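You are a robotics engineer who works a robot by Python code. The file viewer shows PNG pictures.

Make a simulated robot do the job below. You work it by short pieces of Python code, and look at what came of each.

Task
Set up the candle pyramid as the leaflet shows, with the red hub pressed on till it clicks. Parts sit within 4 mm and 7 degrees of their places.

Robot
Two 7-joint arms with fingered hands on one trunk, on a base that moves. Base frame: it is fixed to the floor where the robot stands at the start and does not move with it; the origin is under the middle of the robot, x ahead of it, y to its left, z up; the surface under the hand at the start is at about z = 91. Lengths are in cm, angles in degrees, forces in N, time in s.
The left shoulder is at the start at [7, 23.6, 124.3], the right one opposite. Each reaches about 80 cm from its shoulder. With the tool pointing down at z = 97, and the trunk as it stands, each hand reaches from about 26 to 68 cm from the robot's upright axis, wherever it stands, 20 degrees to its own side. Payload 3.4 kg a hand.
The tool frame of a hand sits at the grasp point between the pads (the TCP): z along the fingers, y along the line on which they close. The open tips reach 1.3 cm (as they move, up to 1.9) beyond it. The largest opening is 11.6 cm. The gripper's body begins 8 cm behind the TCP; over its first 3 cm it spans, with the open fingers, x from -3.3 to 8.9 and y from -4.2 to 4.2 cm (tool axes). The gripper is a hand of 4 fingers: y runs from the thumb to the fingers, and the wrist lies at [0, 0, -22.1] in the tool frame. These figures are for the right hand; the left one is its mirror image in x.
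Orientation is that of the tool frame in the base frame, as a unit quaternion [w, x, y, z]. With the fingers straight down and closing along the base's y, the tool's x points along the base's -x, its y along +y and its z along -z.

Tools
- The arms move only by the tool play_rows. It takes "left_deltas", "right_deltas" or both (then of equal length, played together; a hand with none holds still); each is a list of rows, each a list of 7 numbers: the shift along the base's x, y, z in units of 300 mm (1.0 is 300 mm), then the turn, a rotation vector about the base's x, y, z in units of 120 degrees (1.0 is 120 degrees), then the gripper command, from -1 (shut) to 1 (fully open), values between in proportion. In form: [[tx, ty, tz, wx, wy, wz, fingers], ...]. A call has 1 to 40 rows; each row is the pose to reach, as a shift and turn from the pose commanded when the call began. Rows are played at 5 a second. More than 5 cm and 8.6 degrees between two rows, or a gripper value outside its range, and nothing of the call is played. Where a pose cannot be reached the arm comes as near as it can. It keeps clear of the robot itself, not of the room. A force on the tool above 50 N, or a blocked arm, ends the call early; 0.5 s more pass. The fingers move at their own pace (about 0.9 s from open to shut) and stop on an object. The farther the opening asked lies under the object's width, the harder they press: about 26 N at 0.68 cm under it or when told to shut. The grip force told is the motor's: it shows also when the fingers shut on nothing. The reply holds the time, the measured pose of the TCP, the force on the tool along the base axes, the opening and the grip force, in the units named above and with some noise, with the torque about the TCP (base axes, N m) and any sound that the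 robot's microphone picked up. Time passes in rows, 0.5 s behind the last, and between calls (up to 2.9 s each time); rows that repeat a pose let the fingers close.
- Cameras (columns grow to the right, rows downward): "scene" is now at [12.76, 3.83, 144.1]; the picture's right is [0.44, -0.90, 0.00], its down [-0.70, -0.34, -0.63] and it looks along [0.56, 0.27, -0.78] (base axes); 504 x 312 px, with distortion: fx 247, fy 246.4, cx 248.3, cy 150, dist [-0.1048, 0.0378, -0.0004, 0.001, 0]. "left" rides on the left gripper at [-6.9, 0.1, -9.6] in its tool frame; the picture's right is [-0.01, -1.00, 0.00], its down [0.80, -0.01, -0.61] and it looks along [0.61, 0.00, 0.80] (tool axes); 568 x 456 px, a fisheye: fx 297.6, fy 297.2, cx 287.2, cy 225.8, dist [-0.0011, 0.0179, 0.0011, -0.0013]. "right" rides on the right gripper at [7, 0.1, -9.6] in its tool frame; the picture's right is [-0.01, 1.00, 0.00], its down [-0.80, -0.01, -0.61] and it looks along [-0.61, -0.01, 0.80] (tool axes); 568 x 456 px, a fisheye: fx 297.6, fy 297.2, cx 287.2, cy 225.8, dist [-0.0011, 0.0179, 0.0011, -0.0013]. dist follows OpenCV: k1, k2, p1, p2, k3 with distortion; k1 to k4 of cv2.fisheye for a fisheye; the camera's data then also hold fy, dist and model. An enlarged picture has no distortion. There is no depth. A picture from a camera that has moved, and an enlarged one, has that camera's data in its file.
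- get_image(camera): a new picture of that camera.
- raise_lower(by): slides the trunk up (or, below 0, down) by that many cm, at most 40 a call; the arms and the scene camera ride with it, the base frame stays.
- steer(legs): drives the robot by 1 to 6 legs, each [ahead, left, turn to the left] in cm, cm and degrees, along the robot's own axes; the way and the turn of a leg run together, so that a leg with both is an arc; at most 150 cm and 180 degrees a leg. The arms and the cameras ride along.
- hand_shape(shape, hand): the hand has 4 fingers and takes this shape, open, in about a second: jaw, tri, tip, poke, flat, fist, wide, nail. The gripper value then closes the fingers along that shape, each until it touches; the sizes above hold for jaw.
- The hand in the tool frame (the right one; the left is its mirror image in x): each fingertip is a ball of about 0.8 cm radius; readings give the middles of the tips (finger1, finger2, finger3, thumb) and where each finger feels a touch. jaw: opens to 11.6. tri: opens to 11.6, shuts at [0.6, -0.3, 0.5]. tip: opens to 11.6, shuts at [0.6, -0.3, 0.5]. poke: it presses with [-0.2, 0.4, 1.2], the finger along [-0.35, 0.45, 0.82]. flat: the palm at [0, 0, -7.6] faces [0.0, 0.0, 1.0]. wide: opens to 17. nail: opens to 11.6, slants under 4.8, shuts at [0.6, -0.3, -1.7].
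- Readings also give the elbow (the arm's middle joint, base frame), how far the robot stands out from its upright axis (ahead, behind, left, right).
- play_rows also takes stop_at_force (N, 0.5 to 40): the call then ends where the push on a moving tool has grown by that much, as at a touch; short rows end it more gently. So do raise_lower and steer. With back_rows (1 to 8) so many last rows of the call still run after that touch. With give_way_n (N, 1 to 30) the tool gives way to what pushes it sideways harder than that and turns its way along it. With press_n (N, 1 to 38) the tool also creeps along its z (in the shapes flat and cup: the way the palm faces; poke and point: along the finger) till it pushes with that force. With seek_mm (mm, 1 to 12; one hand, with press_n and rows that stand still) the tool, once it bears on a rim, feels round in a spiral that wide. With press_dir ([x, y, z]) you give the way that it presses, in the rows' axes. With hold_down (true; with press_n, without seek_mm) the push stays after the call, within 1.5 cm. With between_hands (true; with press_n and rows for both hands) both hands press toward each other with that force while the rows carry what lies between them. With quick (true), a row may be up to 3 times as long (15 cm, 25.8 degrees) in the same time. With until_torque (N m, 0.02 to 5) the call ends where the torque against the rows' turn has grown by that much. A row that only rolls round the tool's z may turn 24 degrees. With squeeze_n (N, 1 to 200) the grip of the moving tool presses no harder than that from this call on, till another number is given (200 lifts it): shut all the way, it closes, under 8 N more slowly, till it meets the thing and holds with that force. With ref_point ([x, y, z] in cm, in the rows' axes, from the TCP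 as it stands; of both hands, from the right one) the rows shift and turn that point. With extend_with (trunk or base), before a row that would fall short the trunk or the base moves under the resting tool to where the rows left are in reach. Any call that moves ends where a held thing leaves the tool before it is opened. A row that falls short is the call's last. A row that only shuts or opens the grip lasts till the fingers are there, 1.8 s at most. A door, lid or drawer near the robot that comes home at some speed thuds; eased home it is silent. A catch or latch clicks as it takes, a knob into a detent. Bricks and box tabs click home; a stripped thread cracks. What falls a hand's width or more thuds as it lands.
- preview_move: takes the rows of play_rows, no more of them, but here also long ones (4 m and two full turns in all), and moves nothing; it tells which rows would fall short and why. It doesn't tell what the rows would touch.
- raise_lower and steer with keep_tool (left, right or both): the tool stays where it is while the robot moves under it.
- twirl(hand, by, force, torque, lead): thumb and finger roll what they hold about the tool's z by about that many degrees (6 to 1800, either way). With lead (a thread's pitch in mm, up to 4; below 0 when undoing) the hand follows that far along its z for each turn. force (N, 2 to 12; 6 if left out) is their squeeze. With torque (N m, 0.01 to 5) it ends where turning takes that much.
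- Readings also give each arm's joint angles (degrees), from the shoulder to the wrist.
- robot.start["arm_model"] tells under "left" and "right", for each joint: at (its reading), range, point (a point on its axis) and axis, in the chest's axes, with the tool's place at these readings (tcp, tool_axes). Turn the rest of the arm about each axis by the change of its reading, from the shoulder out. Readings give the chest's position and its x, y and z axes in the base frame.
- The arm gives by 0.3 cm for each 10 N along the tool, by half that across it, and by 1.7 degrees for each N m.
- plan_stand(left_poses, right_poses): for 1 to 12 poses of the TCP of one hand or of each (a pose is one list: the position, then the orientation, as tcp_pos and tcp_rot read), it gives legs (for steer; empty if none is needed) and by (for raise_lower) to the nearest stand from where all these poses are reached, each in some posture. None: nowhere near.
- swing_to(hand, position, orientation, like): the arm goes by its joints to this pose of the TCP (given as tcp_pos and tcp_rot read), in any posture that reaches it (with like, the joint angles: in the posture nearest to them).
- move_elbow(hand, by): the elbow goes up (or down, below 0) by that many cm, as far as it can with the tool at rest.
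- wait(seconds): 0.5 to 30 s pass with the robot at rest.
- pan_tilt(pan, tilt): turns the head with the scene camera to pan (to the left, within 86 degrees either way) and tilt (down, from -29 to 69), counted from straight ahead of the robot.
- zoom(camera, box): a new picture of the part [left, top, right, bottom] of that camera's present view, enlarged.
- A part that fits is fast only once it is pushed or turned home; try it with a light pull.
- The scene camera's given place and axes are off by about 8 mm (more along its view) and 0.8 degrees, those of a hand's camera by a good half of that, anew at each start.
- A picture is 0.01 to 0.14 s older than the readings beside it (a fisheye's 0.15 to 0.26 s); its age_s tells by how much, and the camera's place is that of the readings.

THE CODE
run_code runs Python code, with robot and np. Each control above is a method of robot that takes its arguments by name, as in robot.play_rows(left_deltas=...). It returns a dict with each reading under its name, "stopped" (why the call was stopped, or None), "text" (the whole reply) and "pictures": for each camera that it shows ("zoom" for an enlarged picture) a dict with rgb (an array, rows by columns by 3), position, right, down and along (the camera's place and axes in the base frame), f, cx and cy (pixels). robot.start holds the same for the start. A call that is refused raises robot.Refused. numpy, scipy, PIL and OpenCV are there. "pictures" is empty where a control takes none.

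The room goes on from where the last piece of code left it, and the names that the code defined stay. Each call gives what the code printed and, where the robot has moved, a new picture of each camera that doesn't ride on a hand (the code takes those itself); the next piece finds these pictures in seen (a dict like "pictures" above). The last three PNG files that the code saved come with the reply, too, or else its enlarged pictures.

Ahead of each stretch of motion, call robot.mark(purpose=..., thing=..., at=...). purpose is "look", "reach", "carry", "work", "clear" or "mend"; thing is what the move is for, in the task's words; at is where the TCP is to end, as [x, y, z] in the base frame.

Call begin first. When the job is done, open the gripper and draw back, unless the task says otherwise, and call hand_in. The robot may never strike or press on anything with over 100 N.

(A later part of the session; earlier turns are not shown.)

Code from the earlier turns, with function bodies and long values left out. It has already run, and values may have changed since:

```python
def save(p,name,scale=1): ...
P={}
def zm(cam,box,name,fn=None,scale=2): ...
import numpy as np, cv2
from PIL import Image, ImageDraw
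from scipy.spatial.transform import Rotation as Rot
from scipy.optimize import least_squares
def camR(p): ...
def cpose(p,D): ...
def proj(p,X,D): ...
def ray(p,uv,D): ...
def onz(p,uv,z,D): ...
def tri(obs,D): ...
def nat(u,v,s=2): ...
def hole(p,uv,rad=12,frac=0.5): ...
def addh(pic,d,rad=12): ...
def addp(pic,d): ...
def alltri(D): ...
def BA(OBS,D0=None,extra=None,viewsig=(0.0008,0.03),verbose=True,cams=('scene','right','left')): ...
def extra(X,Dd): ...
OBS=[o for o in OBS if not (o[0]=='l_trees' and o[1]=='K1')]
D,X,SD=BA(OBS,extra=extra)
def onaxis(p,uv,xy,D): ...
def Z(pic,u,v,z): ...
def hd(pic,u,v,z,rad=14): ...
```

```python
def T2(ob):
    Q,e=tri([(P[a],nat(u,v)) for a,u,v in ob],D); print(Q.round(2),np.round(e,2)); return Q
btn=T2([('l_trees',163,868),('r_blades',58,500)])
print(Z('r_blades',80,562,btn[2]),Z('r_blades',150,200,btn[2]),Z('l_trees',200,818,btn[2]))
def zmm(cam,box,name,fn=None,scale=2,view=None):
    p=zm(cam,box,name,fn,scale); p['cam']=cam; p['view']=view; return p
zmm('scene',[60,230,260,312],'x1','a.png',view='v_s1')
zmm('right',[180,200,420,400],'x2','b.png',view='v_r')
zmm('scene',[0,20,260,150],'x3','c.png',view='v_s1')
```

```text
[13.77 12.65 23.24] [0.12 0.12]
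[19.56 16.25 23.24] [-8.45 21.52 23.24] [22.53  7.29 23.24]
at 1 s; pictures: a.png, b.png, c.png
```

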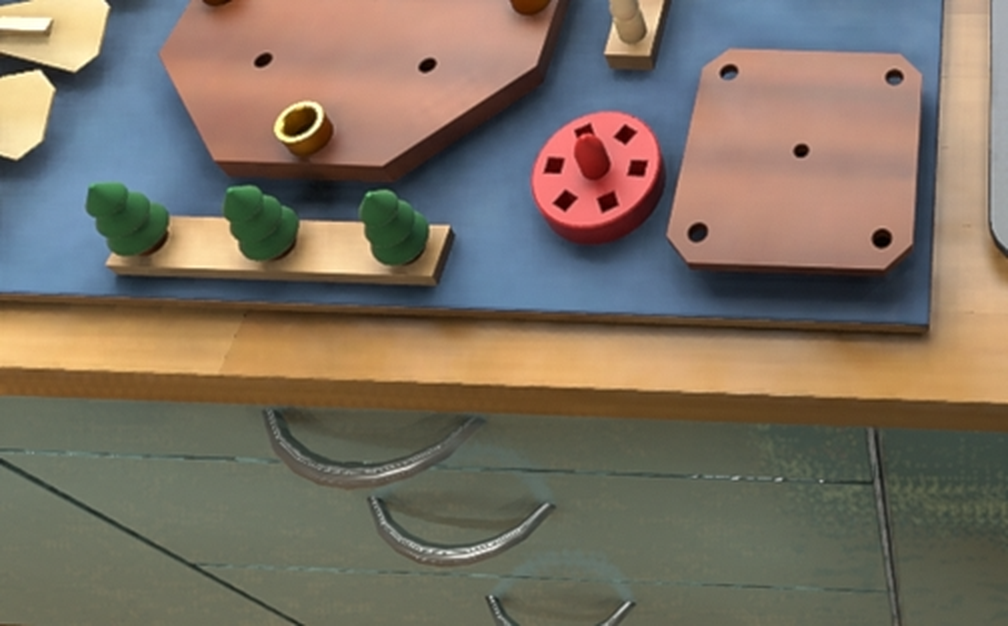

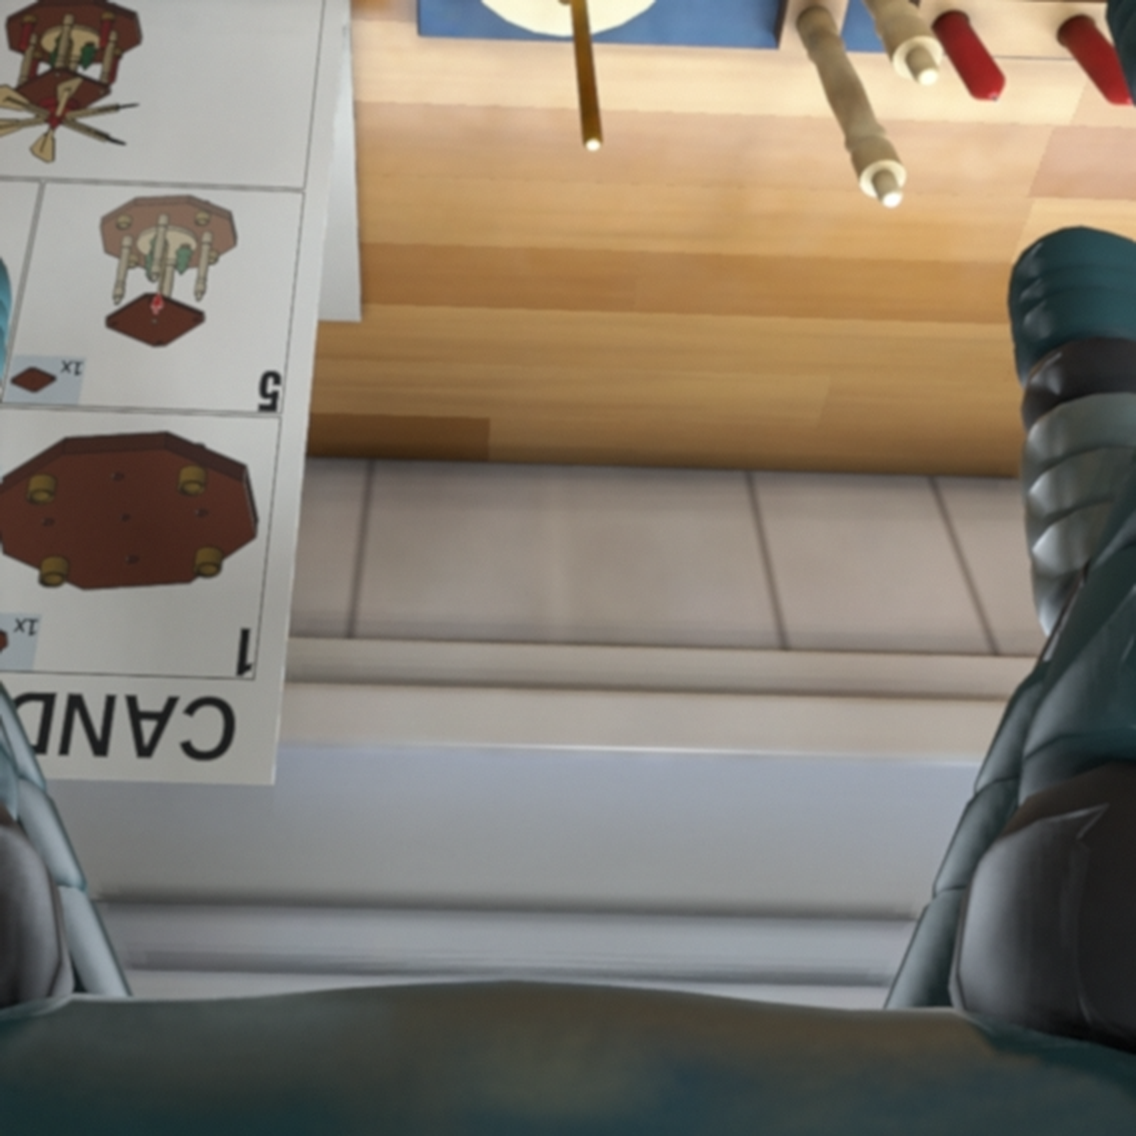

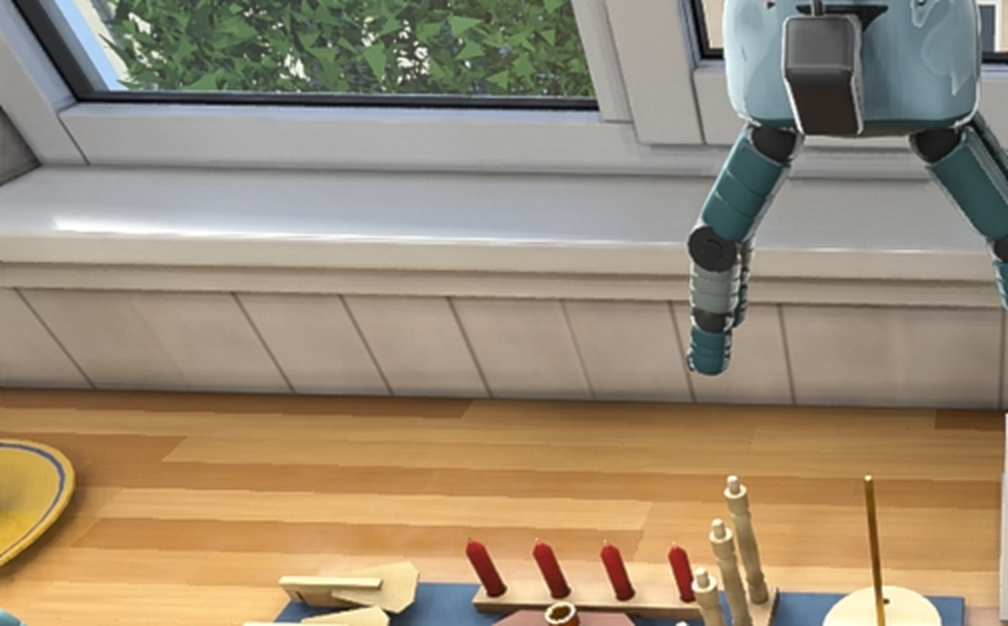

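```python
lib2=r'''
AM=robot.start['arm_model']
def rotm(a,th):
    a=np.asarray(a,float); a=a/np.linalg.norm(a); K=np.array([[0,-a[2],a[1]],[a[2],0,-a[0]],[-a[1],a[0],0]])
    return np.eye(3)+np.sin(th)*K+(1-np.cos(th))*K@K
def fk(h,q,full=False):
    m=AM[h]; R=np.eye(3); t=np.zeros(3); pts=[];axs=[]
    for i in range(7):
        a=np.array(m['axis'][i]); p=np.array(m['point'][i]); pts.append(R@p+t); axs.append(R@a)
        Ri=rotm(a,np.radians(q[i]-m['at'][i])); t=t+R@(p-Ri@p); R=R@Ri
    T=R@np.array(m['tcp'])+t; Rt=R@np.array(m['tool_axes']).T
    return (T,Rt,np.array(pts),np.array(axs)) if full else (T,Rt)
def ik(h,pos,R,q0,marg=3,it=80):
    rg=np.array(AM[h]['range']); lo=rg[:,0]+marg; hi=rg[:,1]-marg; q=np.clip(np.array(q0,float),lo,hi)
    for k in range(it):
        T,Rt,pts,axs=fk(h,q,True)
        e=np.r_[pos-T,20*Rot.from_matrix(R@Rt.T).as_rotvec()]
        if np.linalg.norm(e)<0.02: break
        J=np.vstack([np.cross(axs,T-pts).T,20*axs.T])
        n=np.linalg.norm(e); e2=e*min(1,8/n)
        free=np.ones(7,bool)
        for _ in range(3):
            Jf=J*free; dq=np.degrees(Jf.T@np.linalg.solve(Jf@Jf.T+4*np.eye(6),e2))
            bad=((q<=lo+1e-6)&(dq<0))|((q>=hi-1e-6)&(dq>0))
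            if not bad.any(): break
            free&=~bad
        q=np.clip(q+dq,lo,hi)
    return q,np.linalg.norm(e)
def toolR(az,tilt=0,roll=0):
    # tool z points down, leaning by tilt so that the wrist lies toward azimuth az; roll 0: tool x (right hand's camera side) toward azimuth az+180 when tilt=0 is 'up side'
    a=np.radians(az); t=np.radians(tilt)
    w=np.array([np.cos(a)*np.sin(t),np.sin(a)*np.sin(t),np.cos(t)]); z=-w
    x=np.array([-np.cos(a)*np.cos(t),-np.sin(a)*np.cos(t),np.sin(t)]); y=np.cross(z,x)
    return np.array([x,y,z]).T@rotm([0,0,1],np.radians(roll))
def HR(h,az,tilt=0,cam='up'):
    # wrist toward azimuth az; camera on the upper (far from wrist) or lower side
    up=(cam=='up')==(h=='right')
    return toolR(az,tilt,0 if up else 180)
def VR(h,camaz):
    # vertical tool with camera toward azimuth camaz
    return HR(h,camaz,0,'down')
def q2R(q): return Rot.from_quat([q[1],q[2],q[3],q[0]]).as_matrix()
def R2q(R):
    q=Rot.from_matrix(R).as_quat(); return [float(q[3]),float(q[0]),float(q[1]),float(q[2])]
'''
open('lib2.py','w').write(lib2); exec(lib2)
print(VR('right',180).round(2),VR('left',0).round(2))
rng=np.random.default_rng(0)
def best(h,pos,R,stand,n=10):
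    c=np.array([stand[0],stand[1],stand[2]]); Rz=rotm([0,0,1],np.radians(stand[3] if len(stand)>3 else 0))
    rg=np.array(AM[h]['range']); out=[]
    for i in range(n):
        q0=np.array([rng.uniform(20,100),rng.uniform(0,70),rng.uniform(-90,90),rng.uniform(30,110),rng.uniform(-120,120),rng.uniform(-100,100),rng.uniform(-150,150)])
        q,e=ik(h,Rz.T@(np.array(pos)-c),Rz.T@R,q0,marg=1)
        if e<0.1: out.append((np.min(np.minimum(q-rg[:,0],rg[:,1]-q)),q))
    if not out: return None
    return max(out,key=lambda o:o[0])
for zc in (124.3,132,140):
  stand=(6,28,zc); print(stand)
  for h,n,pos,R in [('right','shaft',(58.4,5.6,108),VR('right',180)),('right','shaftC',(51.2,30,112),VR('right',180)),('right','col4',(63,15.7,104),VR('right',180)),('right','colFL',(55.6,34,106),VR('right',180)),('right','roof',(42,6.8,94),VR('right',180)),('right','hub',(51,30,113),VR('right',180)),
     ('left','b6',(64.4,52,95),VR('left',90)),('left','b1',(39.7,52,95),VR('left',90)),('left','bC',(51,30,112),VR('left',90))]:
    b=best(h,pos,R,stand); print(' ',n,None if b is None else (round(b[0]),b[1].round()))
```

```text
[[-1.  0.  0.]
 [ 0.  1.  0.]
 [ 0.  0. -1.]] [[-1.  0.  0.]
 [ 0.  1.  0.]
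 [ 0.  0. -1.]]
(6, 28, 124.3)
  shaft (10, array([  82.,   42.,  -69.,   86.,   83., -105.,  -48.]))
  shaftC (23, array([107.,  10., -93.,  82., 106., -92., -18.]))
  col4 (3, array([  69.,   13.,  -47.,   66., -127.,  112.,  127.]))
  colFL (20, array([ 105.,   -3., -105.,   62.,  110.,  -84.,  -28.]))
  roof (16, array([  49.,   61.,  -63.,  128., -110.,   94.,  152.]))
  hub (1, array([  86.,    6.,  -65.,   82.,   82., -114.,  -17.]))
  b6 (37, array([  89.,   33., -103.,   63.,  -84.,   78.,   29.]))
  b1 (10, array([  53.,   73.,  -67.,  134., -106.,   88.,   60.]))
  bC (34, array([ 121.,   16., -110.,   90.,  120.,  -81., -114.]))
(6, 28, 132)
  shaft (24, array([ 83.,  44., -84.,  87., -95.,  91., 133.]))
  shaftC (20, array([ 88.,  11., -84.,  85.,  88., -95., -16.]))
  col4 (17, array([ 68.,  18., -62.,  64.,  62., -98., -50.]))
  colFL (14, array([  70.,   -5.,  -67.,   62., -120.,  101.,  150.]))
  roof (14, array([  14.,   45.,  -36.,  121.,   45., -101.,  -43.]))
  hub (15, array([  85.,   10.,  -79.,   86.,   84., -100.,  -16.]))
  b6 (41, array([ 76.,  30., -95.,  55., -93.,  74.,  27.]))
  b1 (17, array([  30.,   66.,  -57.,  127.,   59.,  -85., -124.]))
  bC (16, array([ 83.,  19., -79.,  93., -96.,  99.,  73.]))
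(6, 28, 140)
  shaft (8, array([  43.,   28.,  -36.,   84.,   45., -107.,  -61.]))
  shaftC (20, array([ 72.,  10., -80.,  84.,  72., -95., -18.]))
  col4 (33, array([  70.,   17.,  -81.,   57., -108.,   82.,  130.]))
  colFL (18, array([  65.,   -5.,  -74.,   57., -120.,   90.,  148.]))
  roof (25, array([  14.,   45.,  -46.,  110., -139.,   86.,  136.]))
  hub (28, array([ 84.,  11., -92.,  85.,  85., -87., -16.]))
  b6 (35, array([  61.,   20.,  -75.,   37., -110.,   71.,   18.]))
  b1 (28, array([  25.,   60.,  -62.,  116.,   50.,  -76., -127.]))
  bC (28, array([ 81.,  20., -90.,  92., -98.,  87.,  72.]))
at 1 s; pictures: none, as the robot has not moved
```

```python
def short(r,hands=('left','right')):
    s='t=%.1f stop=%s'%(r['time'],r['stopped'])
    for h in hands:
        R=q2R(r[h+'_tcp_rot'])
        s+='\n %s pos %s z %s x %s F %s T %s gap %s grip %s q %s'%(h,r[h+'_tcp_pos'],R[:,2].round(3),R[:,0].round(3),r[h+'_contact_force'],r[h+'_wrist_torque'],r[h+'_finger_gap'],r[h+'_gripper_force'],r[h+'_joint angles'])
    known=set(robot.start.keys())
    ex=[l for l in r['text'].split('\n') if l.split(':')[0] not in known]
    if ex: s+='\n extra: '+' | '.join(ex)
    s+='\n chest %s base %s'%(r['chest position'],r['robot x, y, heading'])
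    print(s)
robot.mark(purpose='reach',thing='shaft with turntable',at=[53.5,31.2,135.5])
r=robot.raise_lower(by=9); short(r)
r=robot.steer(legs=[[6,28,0]]); short(r)
r=robot.pan_tilt(pan=0,tilt=56); print(r['text']); LAST=r
```

```text
t=3.0 stop=None
 left pos [31.67, 37.16, 128.33] z [-0.002 -0.002 -1.   ] x [-1.     0.     0.002] F [0.3, -0.2, 0.0] T [0.0, -0.03, -0.02] gap 11.6 grip 0.0 q [36.1, 94.8, -2.8, 122.5, -67.1, 115.2, -54.0]
 right pos [47.47, 3.29, 135.4] z [-0.002 -0.002 -1.   ] x [-1.     0.     0.002] F [-0.1, 0.0, -0.6] T [-0.01, 0.01, -0.01] gap 11.6 grip 0.0 q [112.1, -2.5, -73.0, 54.1, 99.8, -115.3, -27.9]
 chest [0.36, 0.26, 133.35] base [-0.15, 0.02, -0.1]
t=6.0 stop=None
 left pos [37.71, 65.18, 128.43] z [-0.002 -0.002 -1.   ] x [-1.     0.     0.002] F [0.5, -0.1, -0.2] T [-0.01, 0.0, -0.01] gap 11.6 grip 0.0 q [35.8, 94.7, -2.4, 122.6, -67.0, 115.3, -53.8]
 right pos [53.34, 31.22, 135.4] z [-0.002 -0.002 -1.   ] x [-1.     0.     0.002] F [0.8, 0.1, -0.1] T [0.0, 0.01, 0.01] gap 11.6 grip 0.0 q [112.1, -2.4, -73.0, 54.3, 99.8, -115.3, -27.8]
 chest [6.43, 28.07, 133.3] base [6.1, 28.01, -0.3]
time: 7.2
left_tcp_pos: [37.61, 65.43, 128.4]
left_tcp_rot: [-0.001, 0.0, 1.0, -0.001]
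left_contact_force: [-0.2, 0.0, -0.5]
left_wrist_torque: [-0.02, -0.02, 0.02]
left_finger_gap: 11.6
left_gripper_force: 0.1
left_shape: jaw
left_fingertips: [[-1.88, 6.59, 0.55], [1.91, 6.59, 0.54], [1.97, -6.62, 0.49], [-1.96, -6.57, 0.49]]
left_joint angles: [35.8, 94.7, -2.4, 122.6, -67.0, 115.3, -53.9]
left_elbow: [14.17, 78.6, 136.54]
right_tcp_pos: [53.35, 31.32, 135.42]
right_tcp_rot: [-0.001, 0.0, 1.0, -0.001]
right_contact_force: [-0.5, 0.0, 0.2]
right_wrist_torque: [0.02, 0.02, 0.03]
right_finger_gap: 11.6
right_gripper_force: 0.1
right_shape: jaw
right_fingertips: [[1.94, 6.58, 0.55], [-1.97, 6.6, 0.51], [-1.83, -6.58, 0.48], [1.92, -6.59, 0.49]]
right_joint angles: [112.1, -2.5, -73.0, 54.2, 99.8, -115.3, -27.8]
right_elbow: [37.78, 8.48, 144.24]
trunk travel left (down, up): [-84.0, 10.0]
robot x, y, heading: [6.1, 28.01, -0.3]
stands out: [52.2, 26.3, 57.8, 29.1]
chest position: [6.4, 28.1, 133.31]
chest axes: [[1.0, 0.0007, -0.0023], [-0.0007, 1.0, -0.0017], [0.0023, 0.0018, 1.0]]
head pan, tilt: [0.1, 55.9]
at 7 s; pictures: scene
```

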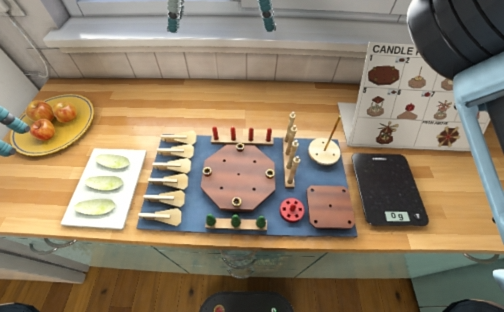

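```python
lib3=r'''
INTR={'scene':(247,246.4,248.3,150,504,312,[-0.1048,0.0378,-0.0004,0.001,0]),'right':(297.6,297.2,287.2,225.8,568,456,[-0.0011,0.0179,0.0011,-0.0013]),'left':(297.6,297.2,287.2,225.8,568,456,[-0.0011,0.0179,0.0011,-0.0013])}
VIEW={'n':0}; CUR={}
def newview():
    VIEW['n']+=1; CUR.clear()
def cur(cam):
    if cam not in CUR:
        p=robot.get_image(camera=cam)['pictures'][cam]; p['cam']=cam; p['view']='%s%d'%(cam[0],VIEW['n']); CUR[cam]=p
    return CUR[cam]
def natpix(cam,Xw):
    p=cur(cam); R,t=cpose(p,D); Y=(np.asarray(Xw,float)-t)@R
    fx,fy,cx,cy,W,H,k=INTR[cam]
    if cam=='scene':
        x,y=Y[0]/Y[2],Y[1]/Y[2]; r2=x*x+y*y; s=1+k[0]*r2+k[1]*r2*r2
        return np.array([fx*x*s+cx,fy*y*s+cy]),np.linalg.norm(Y)
    r=np.hypot(Y[0],Y[1]); th=np.arctan2(r,Y[2]); td=th*(1+k[0]*th**2+k[1]*th**4+k[2]*th**6+k[3]*th**8)
    return np.array([fx*td*Y[0]/r+cx,fy*td*Y[1]/r+cy]),np.linalg.norm(Y)
def snap(cam,Xw,half,name=None,fn=None,scale=2):
    uv,dist=natpix(cam,Xw); fx,fy,cx,cy,W,H,k=INTR[cam]
    hp=fx*half/dist; hx,hy=(hp*W/H,hp) if cam=='scene' else (hp,hp)
    hx=min(hx,W/2);hy=min(hy,H/2)
    u=np.clip(uv[0],hx,W-hx); v=np.clip(uv[1],hy,H-hy)
    box=[int(round(u-hx)),int(round(v-hy)),int(round(u+hx)),int(round(v+hy))]
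    p=robot.zoom(camera=cam,box=box)['pictures']['zoom']; p['cam']=cam; p['view']=cur(cam)['view']; p['tcp']=dict(LAST) if 0 else None
    name=name or 'tmp'; P[name]=p; p['name']=name
    if fn: save(p,fn,scale)
    return p
def draw(p,fn,pts=(),lines=(),scale=2,crop=None):
    im=Image.fromarray(np.asarray(p['rgb']).astype(np.uint8)); im=im.resize((int(im.width*scale),int(im.height*scale)),Image.LANCZOS); d=ImageDraw.Draw(im)
    f=lambda Q:(proj(p,Q,D)+.5)*scale-.5
    for Q in pts:
        u,v=f(Q); d.line([u-5,v,u+5,v],fill=(0,255,0)); d.line([u,v-5,u,v+5],fill=(0,255,0))
    for L in lines: d.line([tuple(x) for x in f(np.array(L))],fill=(0,255,255))
    if crop: im=im.crop(crop)
    im.save(fn); return im
def circ(c,r,n=48):
    a=np.linspace(0,2*np.pi,n); return np.array(c)+r*np.c_[np.cos(a),np.sin(a),0*a]
HD=dict(C=.61,Hnl=.82,Hnr=.82,Hfl=.82,Hfr=.82,Rc=.71,Rnl=.89,Rnr=.89,Rfl=.89,Rfr=.89,Tl=.64,Tr=.64)
def autoholes(p,names,add=True,tol=0.5):
    out={}
    H_,W_=p['rgb'].shape[:2]
    for n in names:
        uv=proj(p,X[n],D); c=proj(p,circ(X[n],HD[n]/2),D); rr=np.abs(c-uv).max(); rad=int(rr*1.6+3)
        if not(rad<uv[0]<W_-rad and rad<uv[1]<H_-rad): continue
        g=np.asarray(p['rgb'])[...,0].astype(float); gs=cv2.GaussianBlur(g,(0,0),max(1,rr/2))
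        s=int(tol/(HD[n]/2)*rr); u0,v0=int(uv[0]),int(uv[1]); x0,y0=max(0,u0-s),max(0,v0-s); w=gs[y0:v0+s+1,x0:u0+s+1]
        j=np.unravel_index(np.argmin(w),w.shape); q=hole(p,(x0+j[1],y0+j[0]),rad)
        if q is None: continue
        q=hole(p,q,rad)
        if q is None: continue
        Q=np.array([onz(p,k,X[n][2],D) for k in p['_last']])[:,:2].astype(np.float32); dia=2*np.sqrt(cv2.contourArea(Q)/np.pi)
        e=onz(p,q,X[n][2],D)-X[n]; ok=abs(dia-HD[n])<0.07
        print('  ',p['name'],n,'err',e[:2].round(2),'dia %.2f'%dia,'' if ok else 'REJ')
        if ok:
            out[n]=q
            if add: OBS.append((p['name'],n,q))
    return out
'''
open('lib3.py','w').write(lib3); exec(lib3)
BH=['C','Hnl','Hnr','Hfl','Hfr']; RH=['Rc','Rnl','Rnr','Rfl','Rfr']; TH=['Tl','Tr']
newview()
for cam in ('scene','right'):
    p=snap(cam,X['C'],8,cam[0]+'2_base','a.png' if cam=='scene' else 'b.png'); autoholes(p,BH)
    p=snap(cam,X['Rc'],7,cam[0]+'2_roof'); autoholes(p,RH)
    p=snap(cam,[58.4,5.6,99],9,cam[0]+'2_sh','c.png' if cam=='right' else None); autoholes(p,TH)
```

```text
s2_base C err [-0.12 -0.12] dia 0.66 
   s2_base Hnl err [-0.13 -0.12] dia 0.86 
   s2_base Hnr err [-0.12 -0.11] dia 0.87 
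   s2_base Hfl err [-0.13 -0.13] dia 0.85 
   s2_base Hfr err [-0.12 -0.12] dia 0.85 
   s2_roof Rc err [-0.09 -0.15] dia 0.75 
   s2_roof Rnl err [-0.09 -0.15] dia 0.93 
   s2_roof Rnr err [-0.09 -0.16] dia 0.92 
   s2_roof Rfl err [-0.09 -0.14] dia 0.96 
   s2_roof Rfr err [-0.07 -0.16] dia 0.93 
   s2_sh Tl err [-0.1  -0.14] dia 0.65 
   s2_sh Tr err [-0.09 -0.14] dia 0.65 
   r2_base C err [-0.06  0.15] dia 0.64 
   r2_base Hnl err [-0.04  0.13] dia 0.83 
   r2_base Hnr err [-0.03  0.17] dia 0.84 
   r2_base Hfl err [-0.08  0.13] dia 0.84 
   r2_base Hfr err [-0.07  0.17] dia 0.84 
   r2_roof Rc err [-0.03  0.21] dia 0.73 
   r2_roof Rnl err [-0.01  0.18] dia 0.89 
   r2_roof Rnr err [-0.02  0.21] dia 0.91 
   r2_roof Rfl err [-0.04  0.19] dia 0.91 
   r2_roof Rfr err [-0.04  0.22] dia 0.92 
   r2_sh Tl err [-0.09  0.19] dia 0.64 
   r2_sh Tr err [-0.09  0.2 ] dia 0.64
at 7 s; pictures: a.png, b.png, c.png
```

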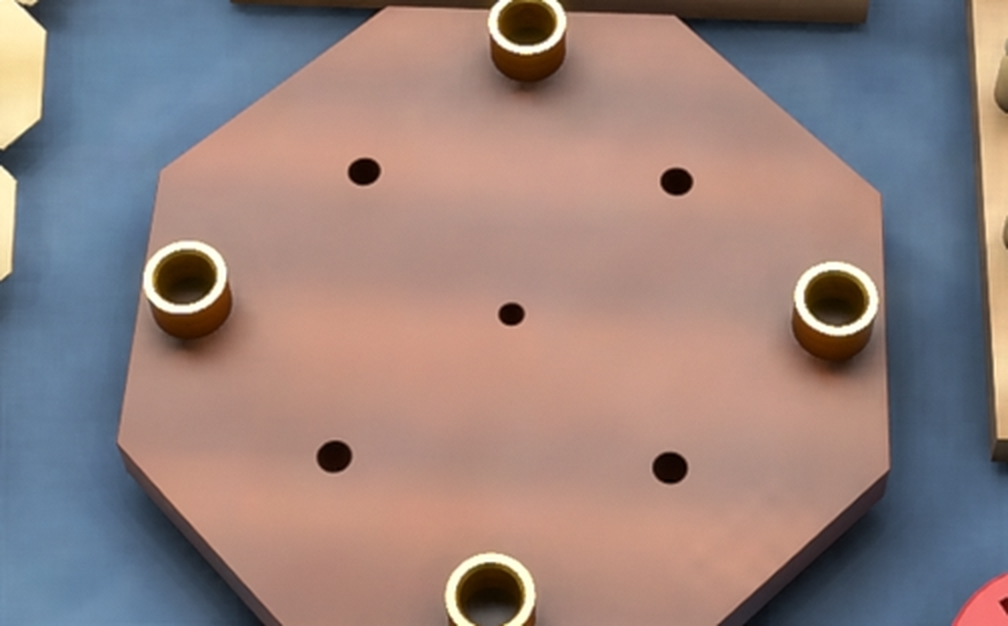

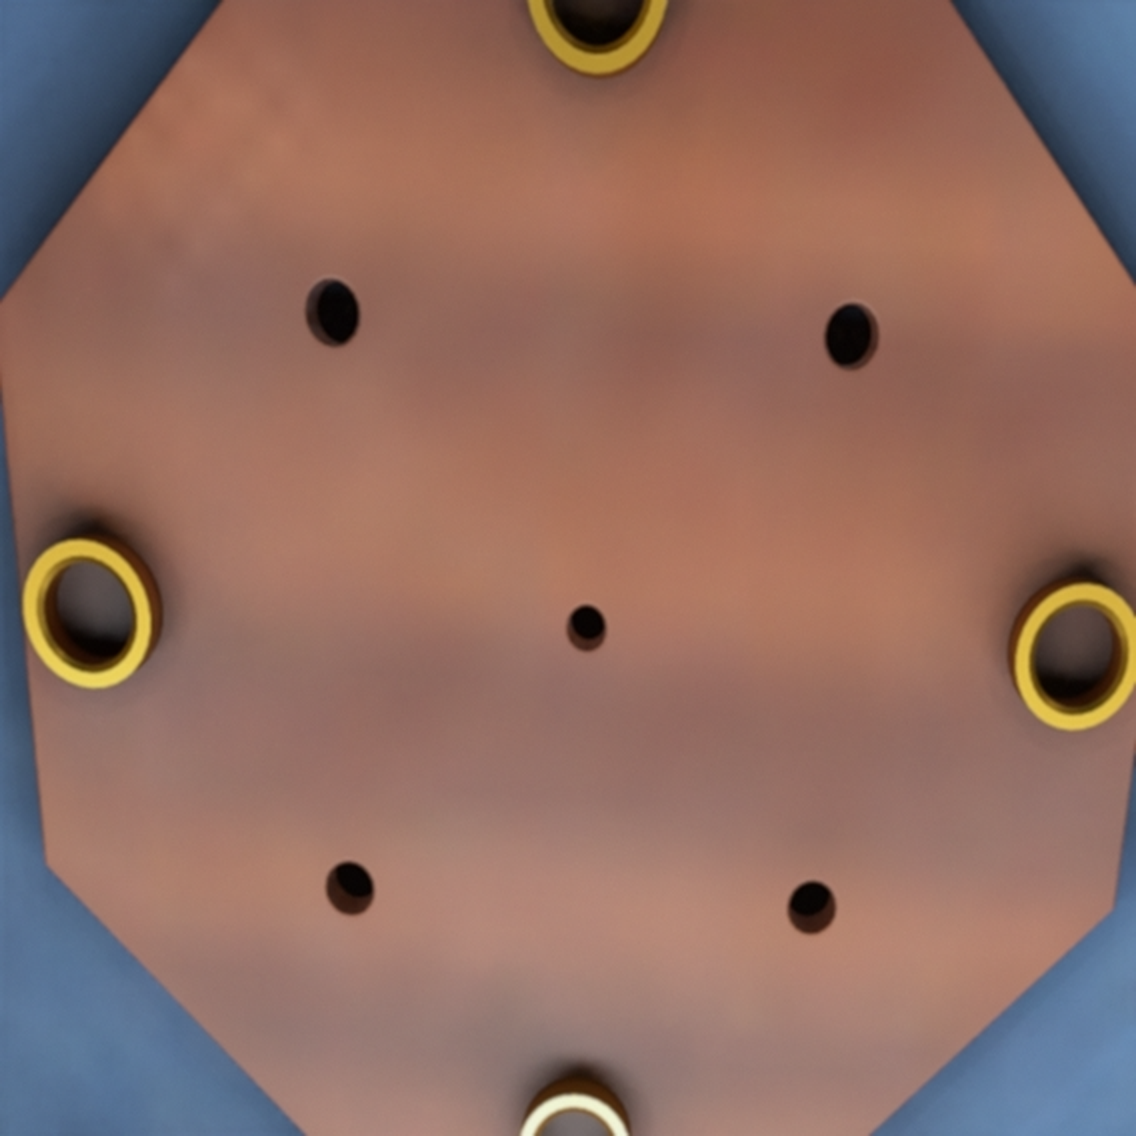

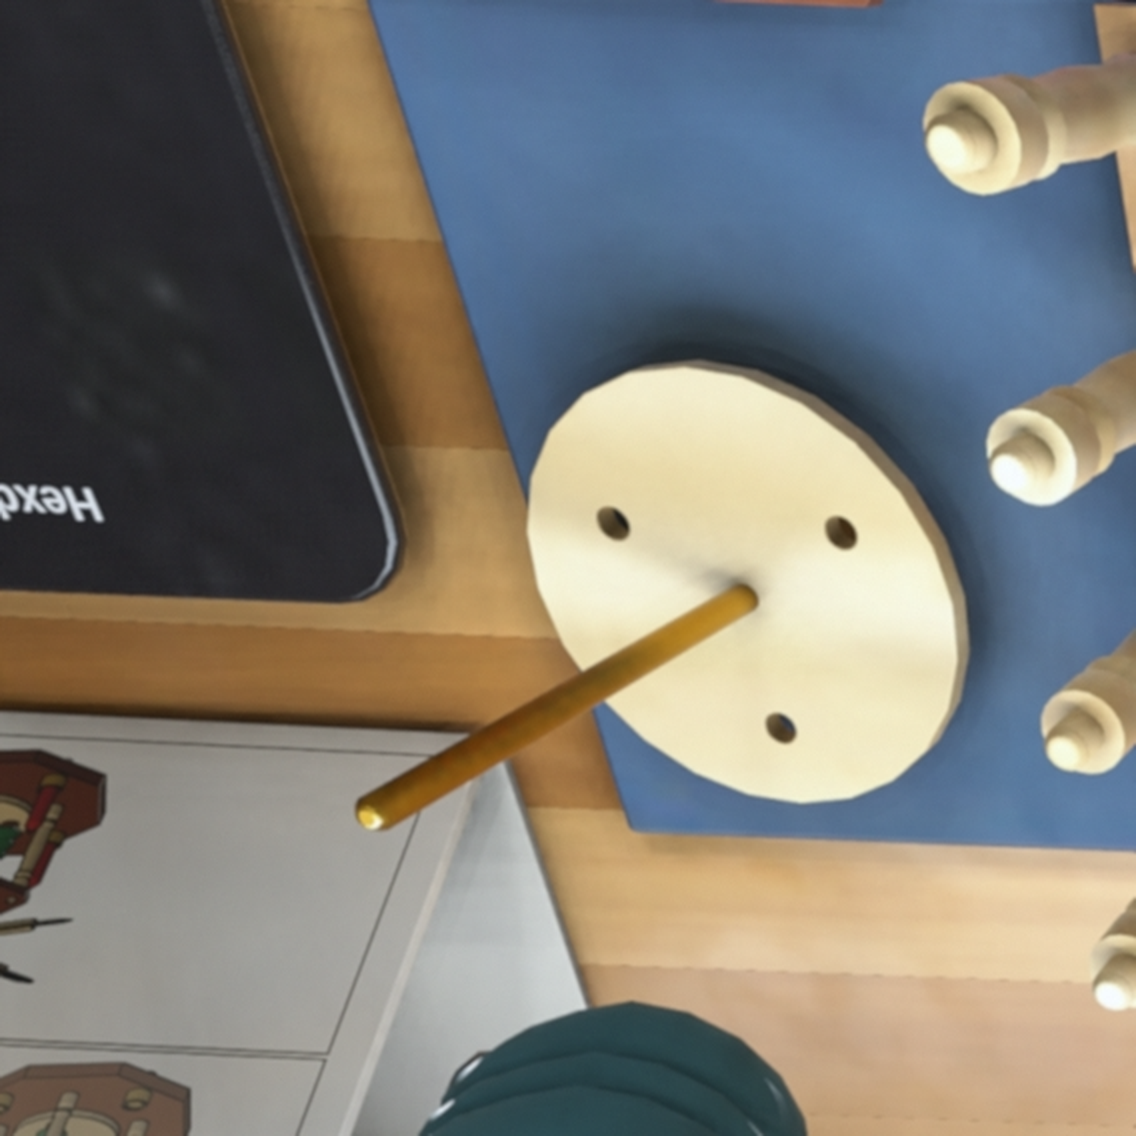

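```python
addp('r2_sh',dict(S=(369,816),K1=(941,151),K2=(1005,474),K3=(1060,752),K4=(1109,996),M_fr=(632,830)))
D,X,SD=BA(OBS,D0=D,extra=extra,verbose=False)
for c in ('scene','right','left'): print(c,np.degrees(D[c][:3]).round(2),D[c][3:].round(2))
for n in ['C','S','K1','K4','G1','Rc','A1a']: print(n,X[n].round(2),SD[n].round(2))
robot.mark(purpose='reach',thing='shaft with turntable',at=[58.4,5.6,108])
r=robot.hand_shape(shape='tri',hand='right'); short(r,['right']); print(r['right_fingertips']); LAST=r; newview()
save(cur('right'),'a.png',1.5); save(cur('left'),'b.png',1.5)
```

```text
scene [0.66 0.6  0.4 ] [ 0.1   0.03 -0.35]
right [ 0.22 -0.25 -0.24] [ 0.15 -0.05 -0.33]
left [-0.31  0.38 -0.25] [-0.02 -0.02  0.04]
C [51.01 30.12 94.63] [0.13 0.12 0.22]
S [ 58.25   5.66 109.65] [0.12 0.12 0.21]
K1 [ 49.21  16.37 105.92] [0.12 0.11 0.21]
K4 [ 62.99  15.78 105.9 ] [0.12 0.12 0.21]
G1 [38.2  36.58 98.55] [0.13 0.12 0.21]
Rc [41.97  6.85 94.17] [0.12 0.11 0.22]
A1a [39.24 54.66 94.95] [0.14 0.15 0.23]
t=8.1 stop=None
 right pos [53.35, 31.31, 135.42] z [-0.002 -0.002 -1.   ] x [-1.     0.     0.002] F [0.6, 0.2, -0.6] T [-0.01, 0.01, 0.02] gap 11.6 grip 0.2 q [112.1, -2.5, -73.0, 54.2, 99.8, -115.3, -27.8]
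 chest [6.4, 28.08, 133.31] base [6.1, 28.01, -0.3]
[[1.94, 6.58, 0.55], [-1.97, 6.6, 0.51], [-1.83, -6.58, 0.48], [1.92, -6.59, 0.49]]
at 8 s; pictures: scene, a.png, b.png
```

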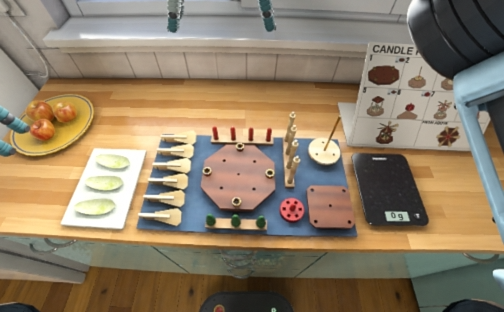

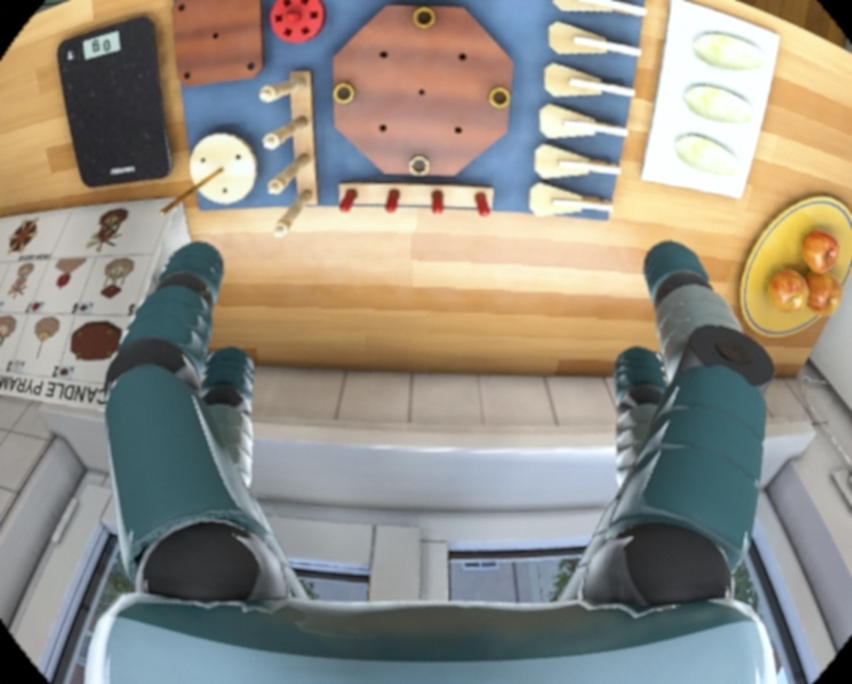

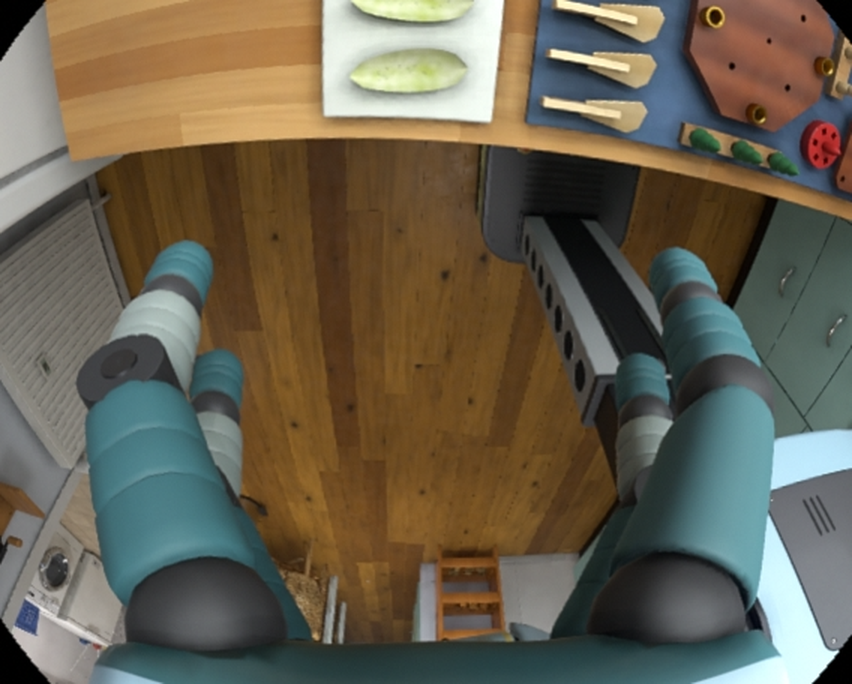

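```python
lib4=r'''
from scipy.spatial.transform import Slerp
GRIP={'left':1.0,'right':1.0}
def G(gap): return float(np.clip(gap/5.8-1,-1,1))
def pose(h): return np.array(LAST[h+'_tcp_pos'],float),q2R(LAST[h+'_tcp_rot'])
def dense(p0,R0,g0,wps,blend=3.0):
    W=[(np.array(p0,float),R0,g0)]
    for w in wps:
        w=list(w)+[None]*(3-len(w))
        W.append((W[-1][0] if w[0] is None else np.array(w[0],float),W[-1][1] if w[1] is None else w[1],W[-1][2] if w[2] is None else w[2]))
    n=len(W)-1; sl=Slerp(np.arange(n+1),Rot.from_matrix(np.array([w[1] for w in W])))
    Pp=np.array([w[0] for w in W]); Gg=np.array([w[2] for w in W]); u=np.linspace(0,n,200*n+1)
    lin=lambda u:np.stack([np.interp(u,np.arange(n+1),Pp[:,k]) for k in range(3)],-1)
    pos=lin(u); L=np.linalg.norm(np.diff(Pp,axis=0),axis=1)
    for i in range(1,n):
        if L[i-1]<1e-6 or L[i]<1e-6: continue
        b=blend[i-1] if hasattr(blend,'__len__') else blend
        b=min(b,L[i-1]*0.5,L[i]*0.5)
        if b<=0: continue
        ua,ub=i-b/L[i-1],i+b/L[i]; m=(u>ua)&(u<ub); s=np.interp(u[m],[ua,i,ub],[0,.5,1])[:,None]
        pos[m]=(1-s)**2*lin(ua)+2*s*(1-s)*Pp[i]+s**2*lin(ub)
    return pos,sl(u),np.interp(u,np.arange(n+1),Gg)
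def mkrows(h,wps,v=3.6,w=7.0,blend=3.0,N=None,start=None,ease=(True,True),g0=None):
    p0,R0=start or pose(h); g0=GRIP[h] if g0 is None else g0
    pos,rs,g=dense(p0,R0,g0,wps,blend)
    dp=np.linalg.norm(np.diff(pos,axis=0),axis=1); dr=np.degrees((rs[1:]*rs[:-1].inv()).magnitude()); dg=np.abs(np.diff(g))
    s=np.r_[0,np.cumsum(np.maximum.reduce([dp/v,dr/w,dg/0.4])+1e-9)]; S=s[-1]
    ra=min(2.5,max(S,0.5)); Nn=int(np.ceil(S+ra*(ease[0]+ease[1])/2)); N=max(N or 0,Nn,1)
    t=np.linspace(0,N,N*20+1); vel=np.ones_like(t)
    if ease[0]: vel=np.minimum(vel,t/ra+0.02)
    if ease[1]: vel=np.minimum(vel,(N-t)/ra+0.02)
    c=np.r_[0,np.cumsum((vel[1:]+vel[:-1])/2)]; c=c/c[-1]*S; idx=np.clip(np.searchsorted(s,c[20::20]-1e-12),0,len(s)-1); idx[-1]=len(s)-1
    rv=(rs[idx]*Rot.from_matrix(R0).inv()).as_rotvec()
    return np.c_[(pos[idx]-p0)/30,np.degrees(rv)/120,g[idx]].tolist()
def play(quiet=False,**kw):
    global LAST
    r=robot.play_rows(**kw); LAST=r; newview()
    hs=[h for h in ('left','right') if kw.get(h+'_deltas')]
    for h in hs: GRIP[h]=kw[h+'_deltas'][-1][6]
    if not quiet: short(r,hs)
    return r
def go(h,wps,v=3.6,w=7.0,blend=3.0,hold=0,check=True,ease=(True,True),**kw):
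    rows=mkrows(h,wps,v,w,blend,ease=ease); rows+= [rows[-1]]*hold
    assert len(rows)<=40,len(rows)
    if check:
        pv=robot.preview_move(**{h+'_deltas':rows})
        if not pvok(pv): print('PREVIEW:',pv['text']); raise RuntimeError('preview')
    return play(**{h+'_deltas':rows},**kw)
def pvok(pv): return 'short' not in pv['text'].lower() or 'no row' in pv['text'].lower()
'''
open('lib4.py','w').write(lib4); exec(lib4)
rows=mkrows('right',[([X['S'][0]+0.3,X['S'][1],118],VR('right',180),G(3)),([X['S'][0]+0.6,X['S'][1],113.5],None,None)])
print(len(rows)); pv=robot.preview_move(right_deltas=rows); print(pv)
```

```text
13
{'stopped': None, 'text': 'every row is in reach\nright fingertips at the last pose, as now bent (base frame): [[56.8, 12.1, 113.1], [60.6, 12.1, 113.1], [60.6, -1.1, 113.1], [56.8, -1.1, 113.1]]', 'every row is in reach': '', 'right fingertips at the last pose, as now bent (base frame)': [[56.8, 12.1, 113.1], [60.6, 12.1, 113.1], [60.6, -1.1, 113.1], [56.8, -1.1, 113.1]], 'pictures': {}}
at 8 s; pictures: scene
```

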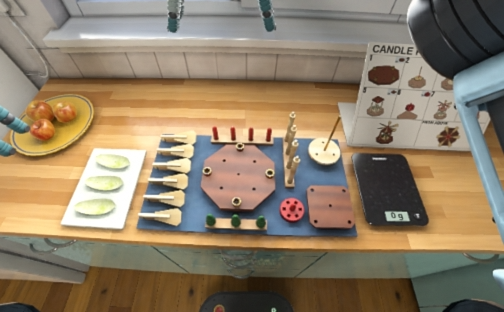

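```python
def pvok(pv): return 'every row is in reach' in pv['text']
r=play(right_deltas=rows); print(r['right_fingertips'])
save(cur('right'),'a.png',1.5)
tp=pose('right')[0]
snap('scene',tp+[0,0,2],10,'tmp','b.png')
snap('right',tp+[0,0,-2],5,'tmp','c.png')
```

```text
t=11.9 stop=None
 right pos [58.74, 5.49, 113.62] z [ 0.    -0.002 -1.   ] x [-1.  0. -0.] F [0.0, 0.1, 0.8] T [-0.01, -0.01, 0.01] gap 3.05 grip 0.0 q [95.7, 45.4, -93.3, 88.1, 93.8, -90.9, -47.3]
 extra: right joints allow a turn about the tool's z of: [220.0, -120.0]
 chest [6.26, 28.04, 133.28] base [6.1, 28.01, -0.3]
[[1.86, 2.24, 0.42], [-1.9, 2.29, 0.36], [-1.91, -2.33, 0.4], [1.87, -2.27, 0.43]]
at 12 s; pictures: scene, a.png, b.png, c.png
```

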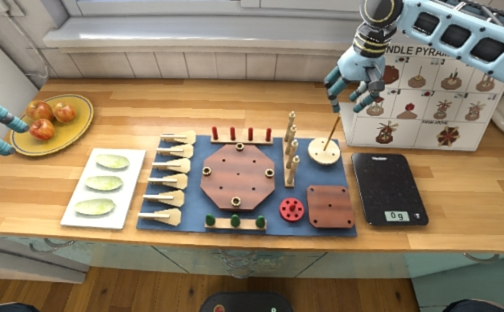

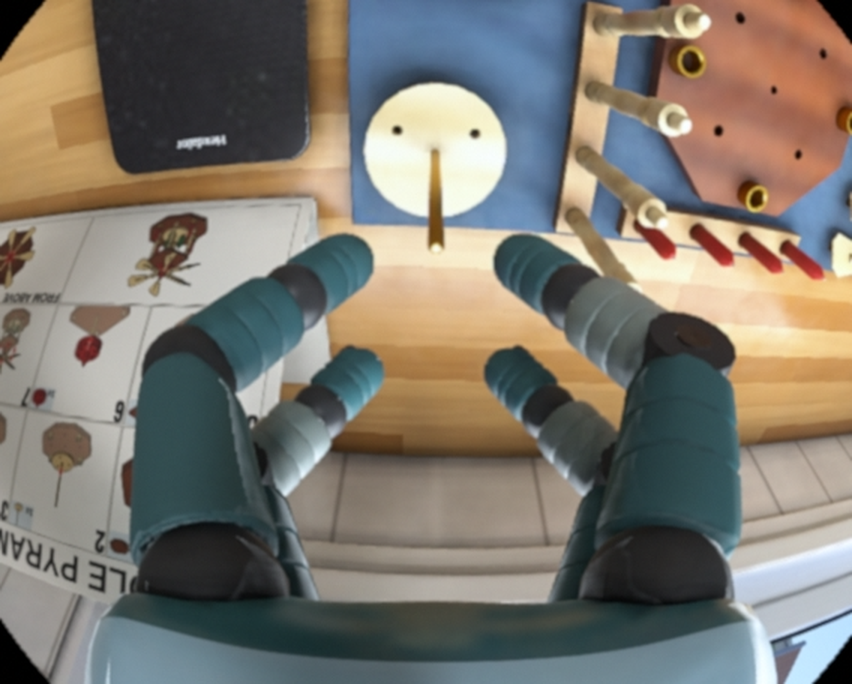

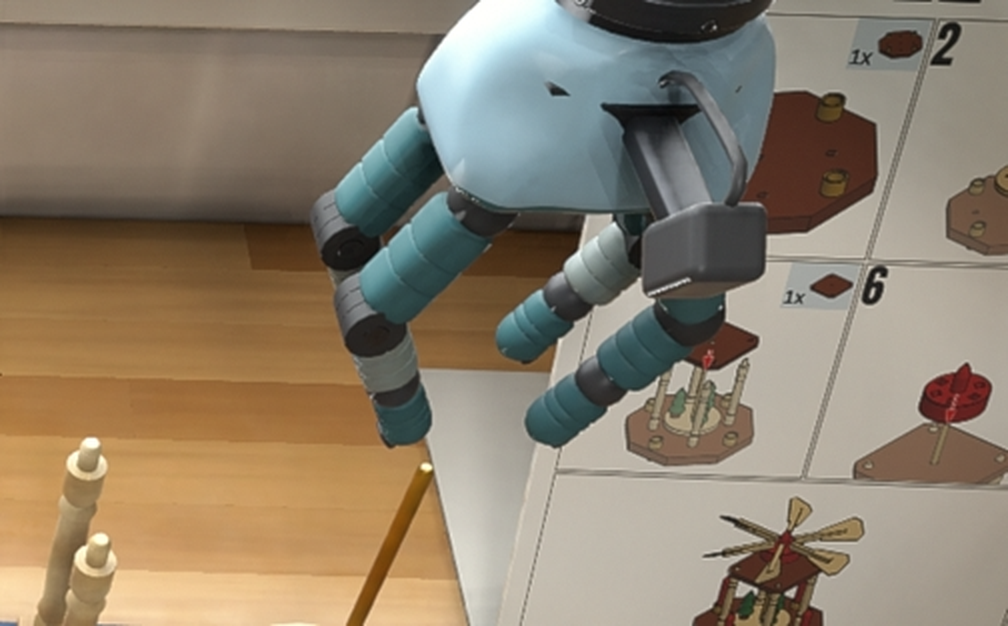

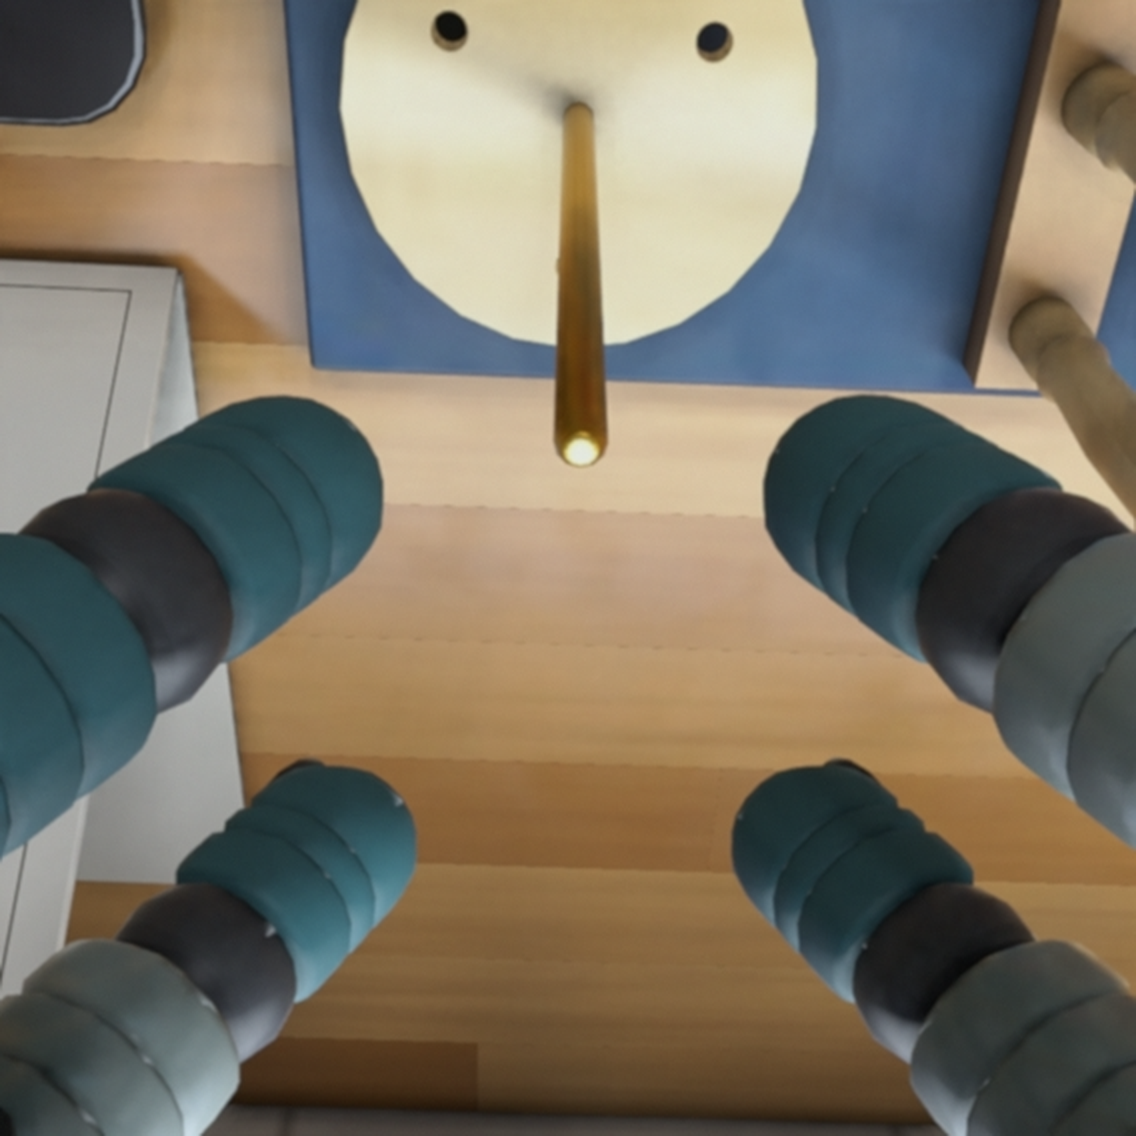

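```python
MNT={'right':[],'left':[]}
def addmount(h):
    p=cur(h); t,R=pose(h); MNT[h].append((R.T@(np.array(p['position'])-t),Rot.from_matrix(R.T@camR(p))))
def mount(h):
    return np.mean([m[0] for m in MNT[h]],0),Rot.concatenate([m[1] for m in MNT[h]]).mean().as_matrix()
addmount('right'); addmount('left')
for h in MNT:
    p=robot.start['pictures'].get(h)
for h,pn in (('right','r_base'),('left','l_blade')):
    t=np.array(robot.start[h+'_tcp_pos']); R=q2R(robot.start[h+'_tcp_rot']); p=P[pn]
    MNT[h].append((R.T@(np.array(p['position'])-t),Rot.from_matrix(R.T@camR(p))))
    print(h,[(m[0].round(2),m[1].as_rotvec(degrees=True).round(2)) for m in MNT[h]])
def truetool(h,p=None,Dd=None):
    p=p or cur(h); Dd=Dd or D; Rc,tc=cpose(p,Dd); d=Dd[h]; mt,mR=mount(h)
    Rn=Rc@Rot.from_rotvec(d[:3]).as_matrix().T; tn=tc-Rn@d[3:]
    Rt=Rn@mR.T; return tn-Rt@mt,Rt
def sph(p,c,r):
    R,t=cpose(p,D); d=c-t; L=np.linalg.norm(d); d/=L; a=np.cross(d,[0.3,0.5,0.8]); a/=np.linalg.norm(a); b=np.cross(d,a)
    rr=r*np.sqrt(1-(r/L)**2); th=np.linspace(0,2*np.pi,60)[:,None]; return t+d*(L-r*r/L)+rr*(np.cos(th)*a+np.sin(th)*b)
p=snap('right',X['C'],8,'r3_base'); autoholes(p,BH)
p=snap('right',[58.3,5.6,96],6,'r3_sh'); autoholes(p,TH)
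p=snap('scene',X['C'],8,'s3_base'); autoholes(p,BH)
p=snap('right',tp+[0,0,-1],4,'r3_f')
t,R=truetool('right'); tips=[t+R@np.array(f) for f in LAST['right_fingertips']]
draw(p,'a.png',pts=[X['S'],X['M_fr']]+tips,lines=[sph(p,c,0.8) for c in tips])
p=snap('scene',tp+[0,0,-1],5,'s3_f'); draw(p,'b.png',pts=[X['S']]+tips,lines=[sph(p,c,0.8) for c in tips])
p=snap('right',[55,16,104],6,'r3_k'); draw(p,'c.png',pts=[X['K%d'%i] for i in (1,2,3,4)])
```

```text
right [(array([ 6.99, -0.11, -9.65]), array([-29.17, -29.25,  86.91])), (array([ 7.06,  0.  , -9.69]), array([-29.15, -29.34,  87.01]))]
left [(array([-6.92,  0.07, -9.64]), array([-29.21,  29.4 , -87.05])), (array([-6.95,  0.16, -9.49]), array([-29.23,  29.33, -86.94]))]
   r3_base C err [-0.17 -0.05] dia 0.60 
   r3_base Hnl err [-0.17 -0.05] dia 0.81 
   r3_base Hnr err [-0.17 -0.06] dia 0.82 
   r3_base Hfl err [-0.18 -0.04] dia 0.78 
   r3_base Hfr err [-0.17 -0.05] dia 0.79 
   r3_sh Tl err [-0.15 -0.06] dia 0.62 
   r3_sh Tr err [-0.2  -0.02] dia 0.56 REJ
   s3_base C err [-0.01 -0.05] dia 0.66 
   s3_base Hnl err [-0.02 -0.04] dia 0.86 
   s3_base Hnr err [-0.02 -0.05] dia 0.86 
   s3_base Hfl err [-0.01 -0.04] dia 0.85 
   s3_base Hfr err [-0.01 -0.04] dia 0.85
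at 12 s; pictures: a.png, b.png, c.png
```

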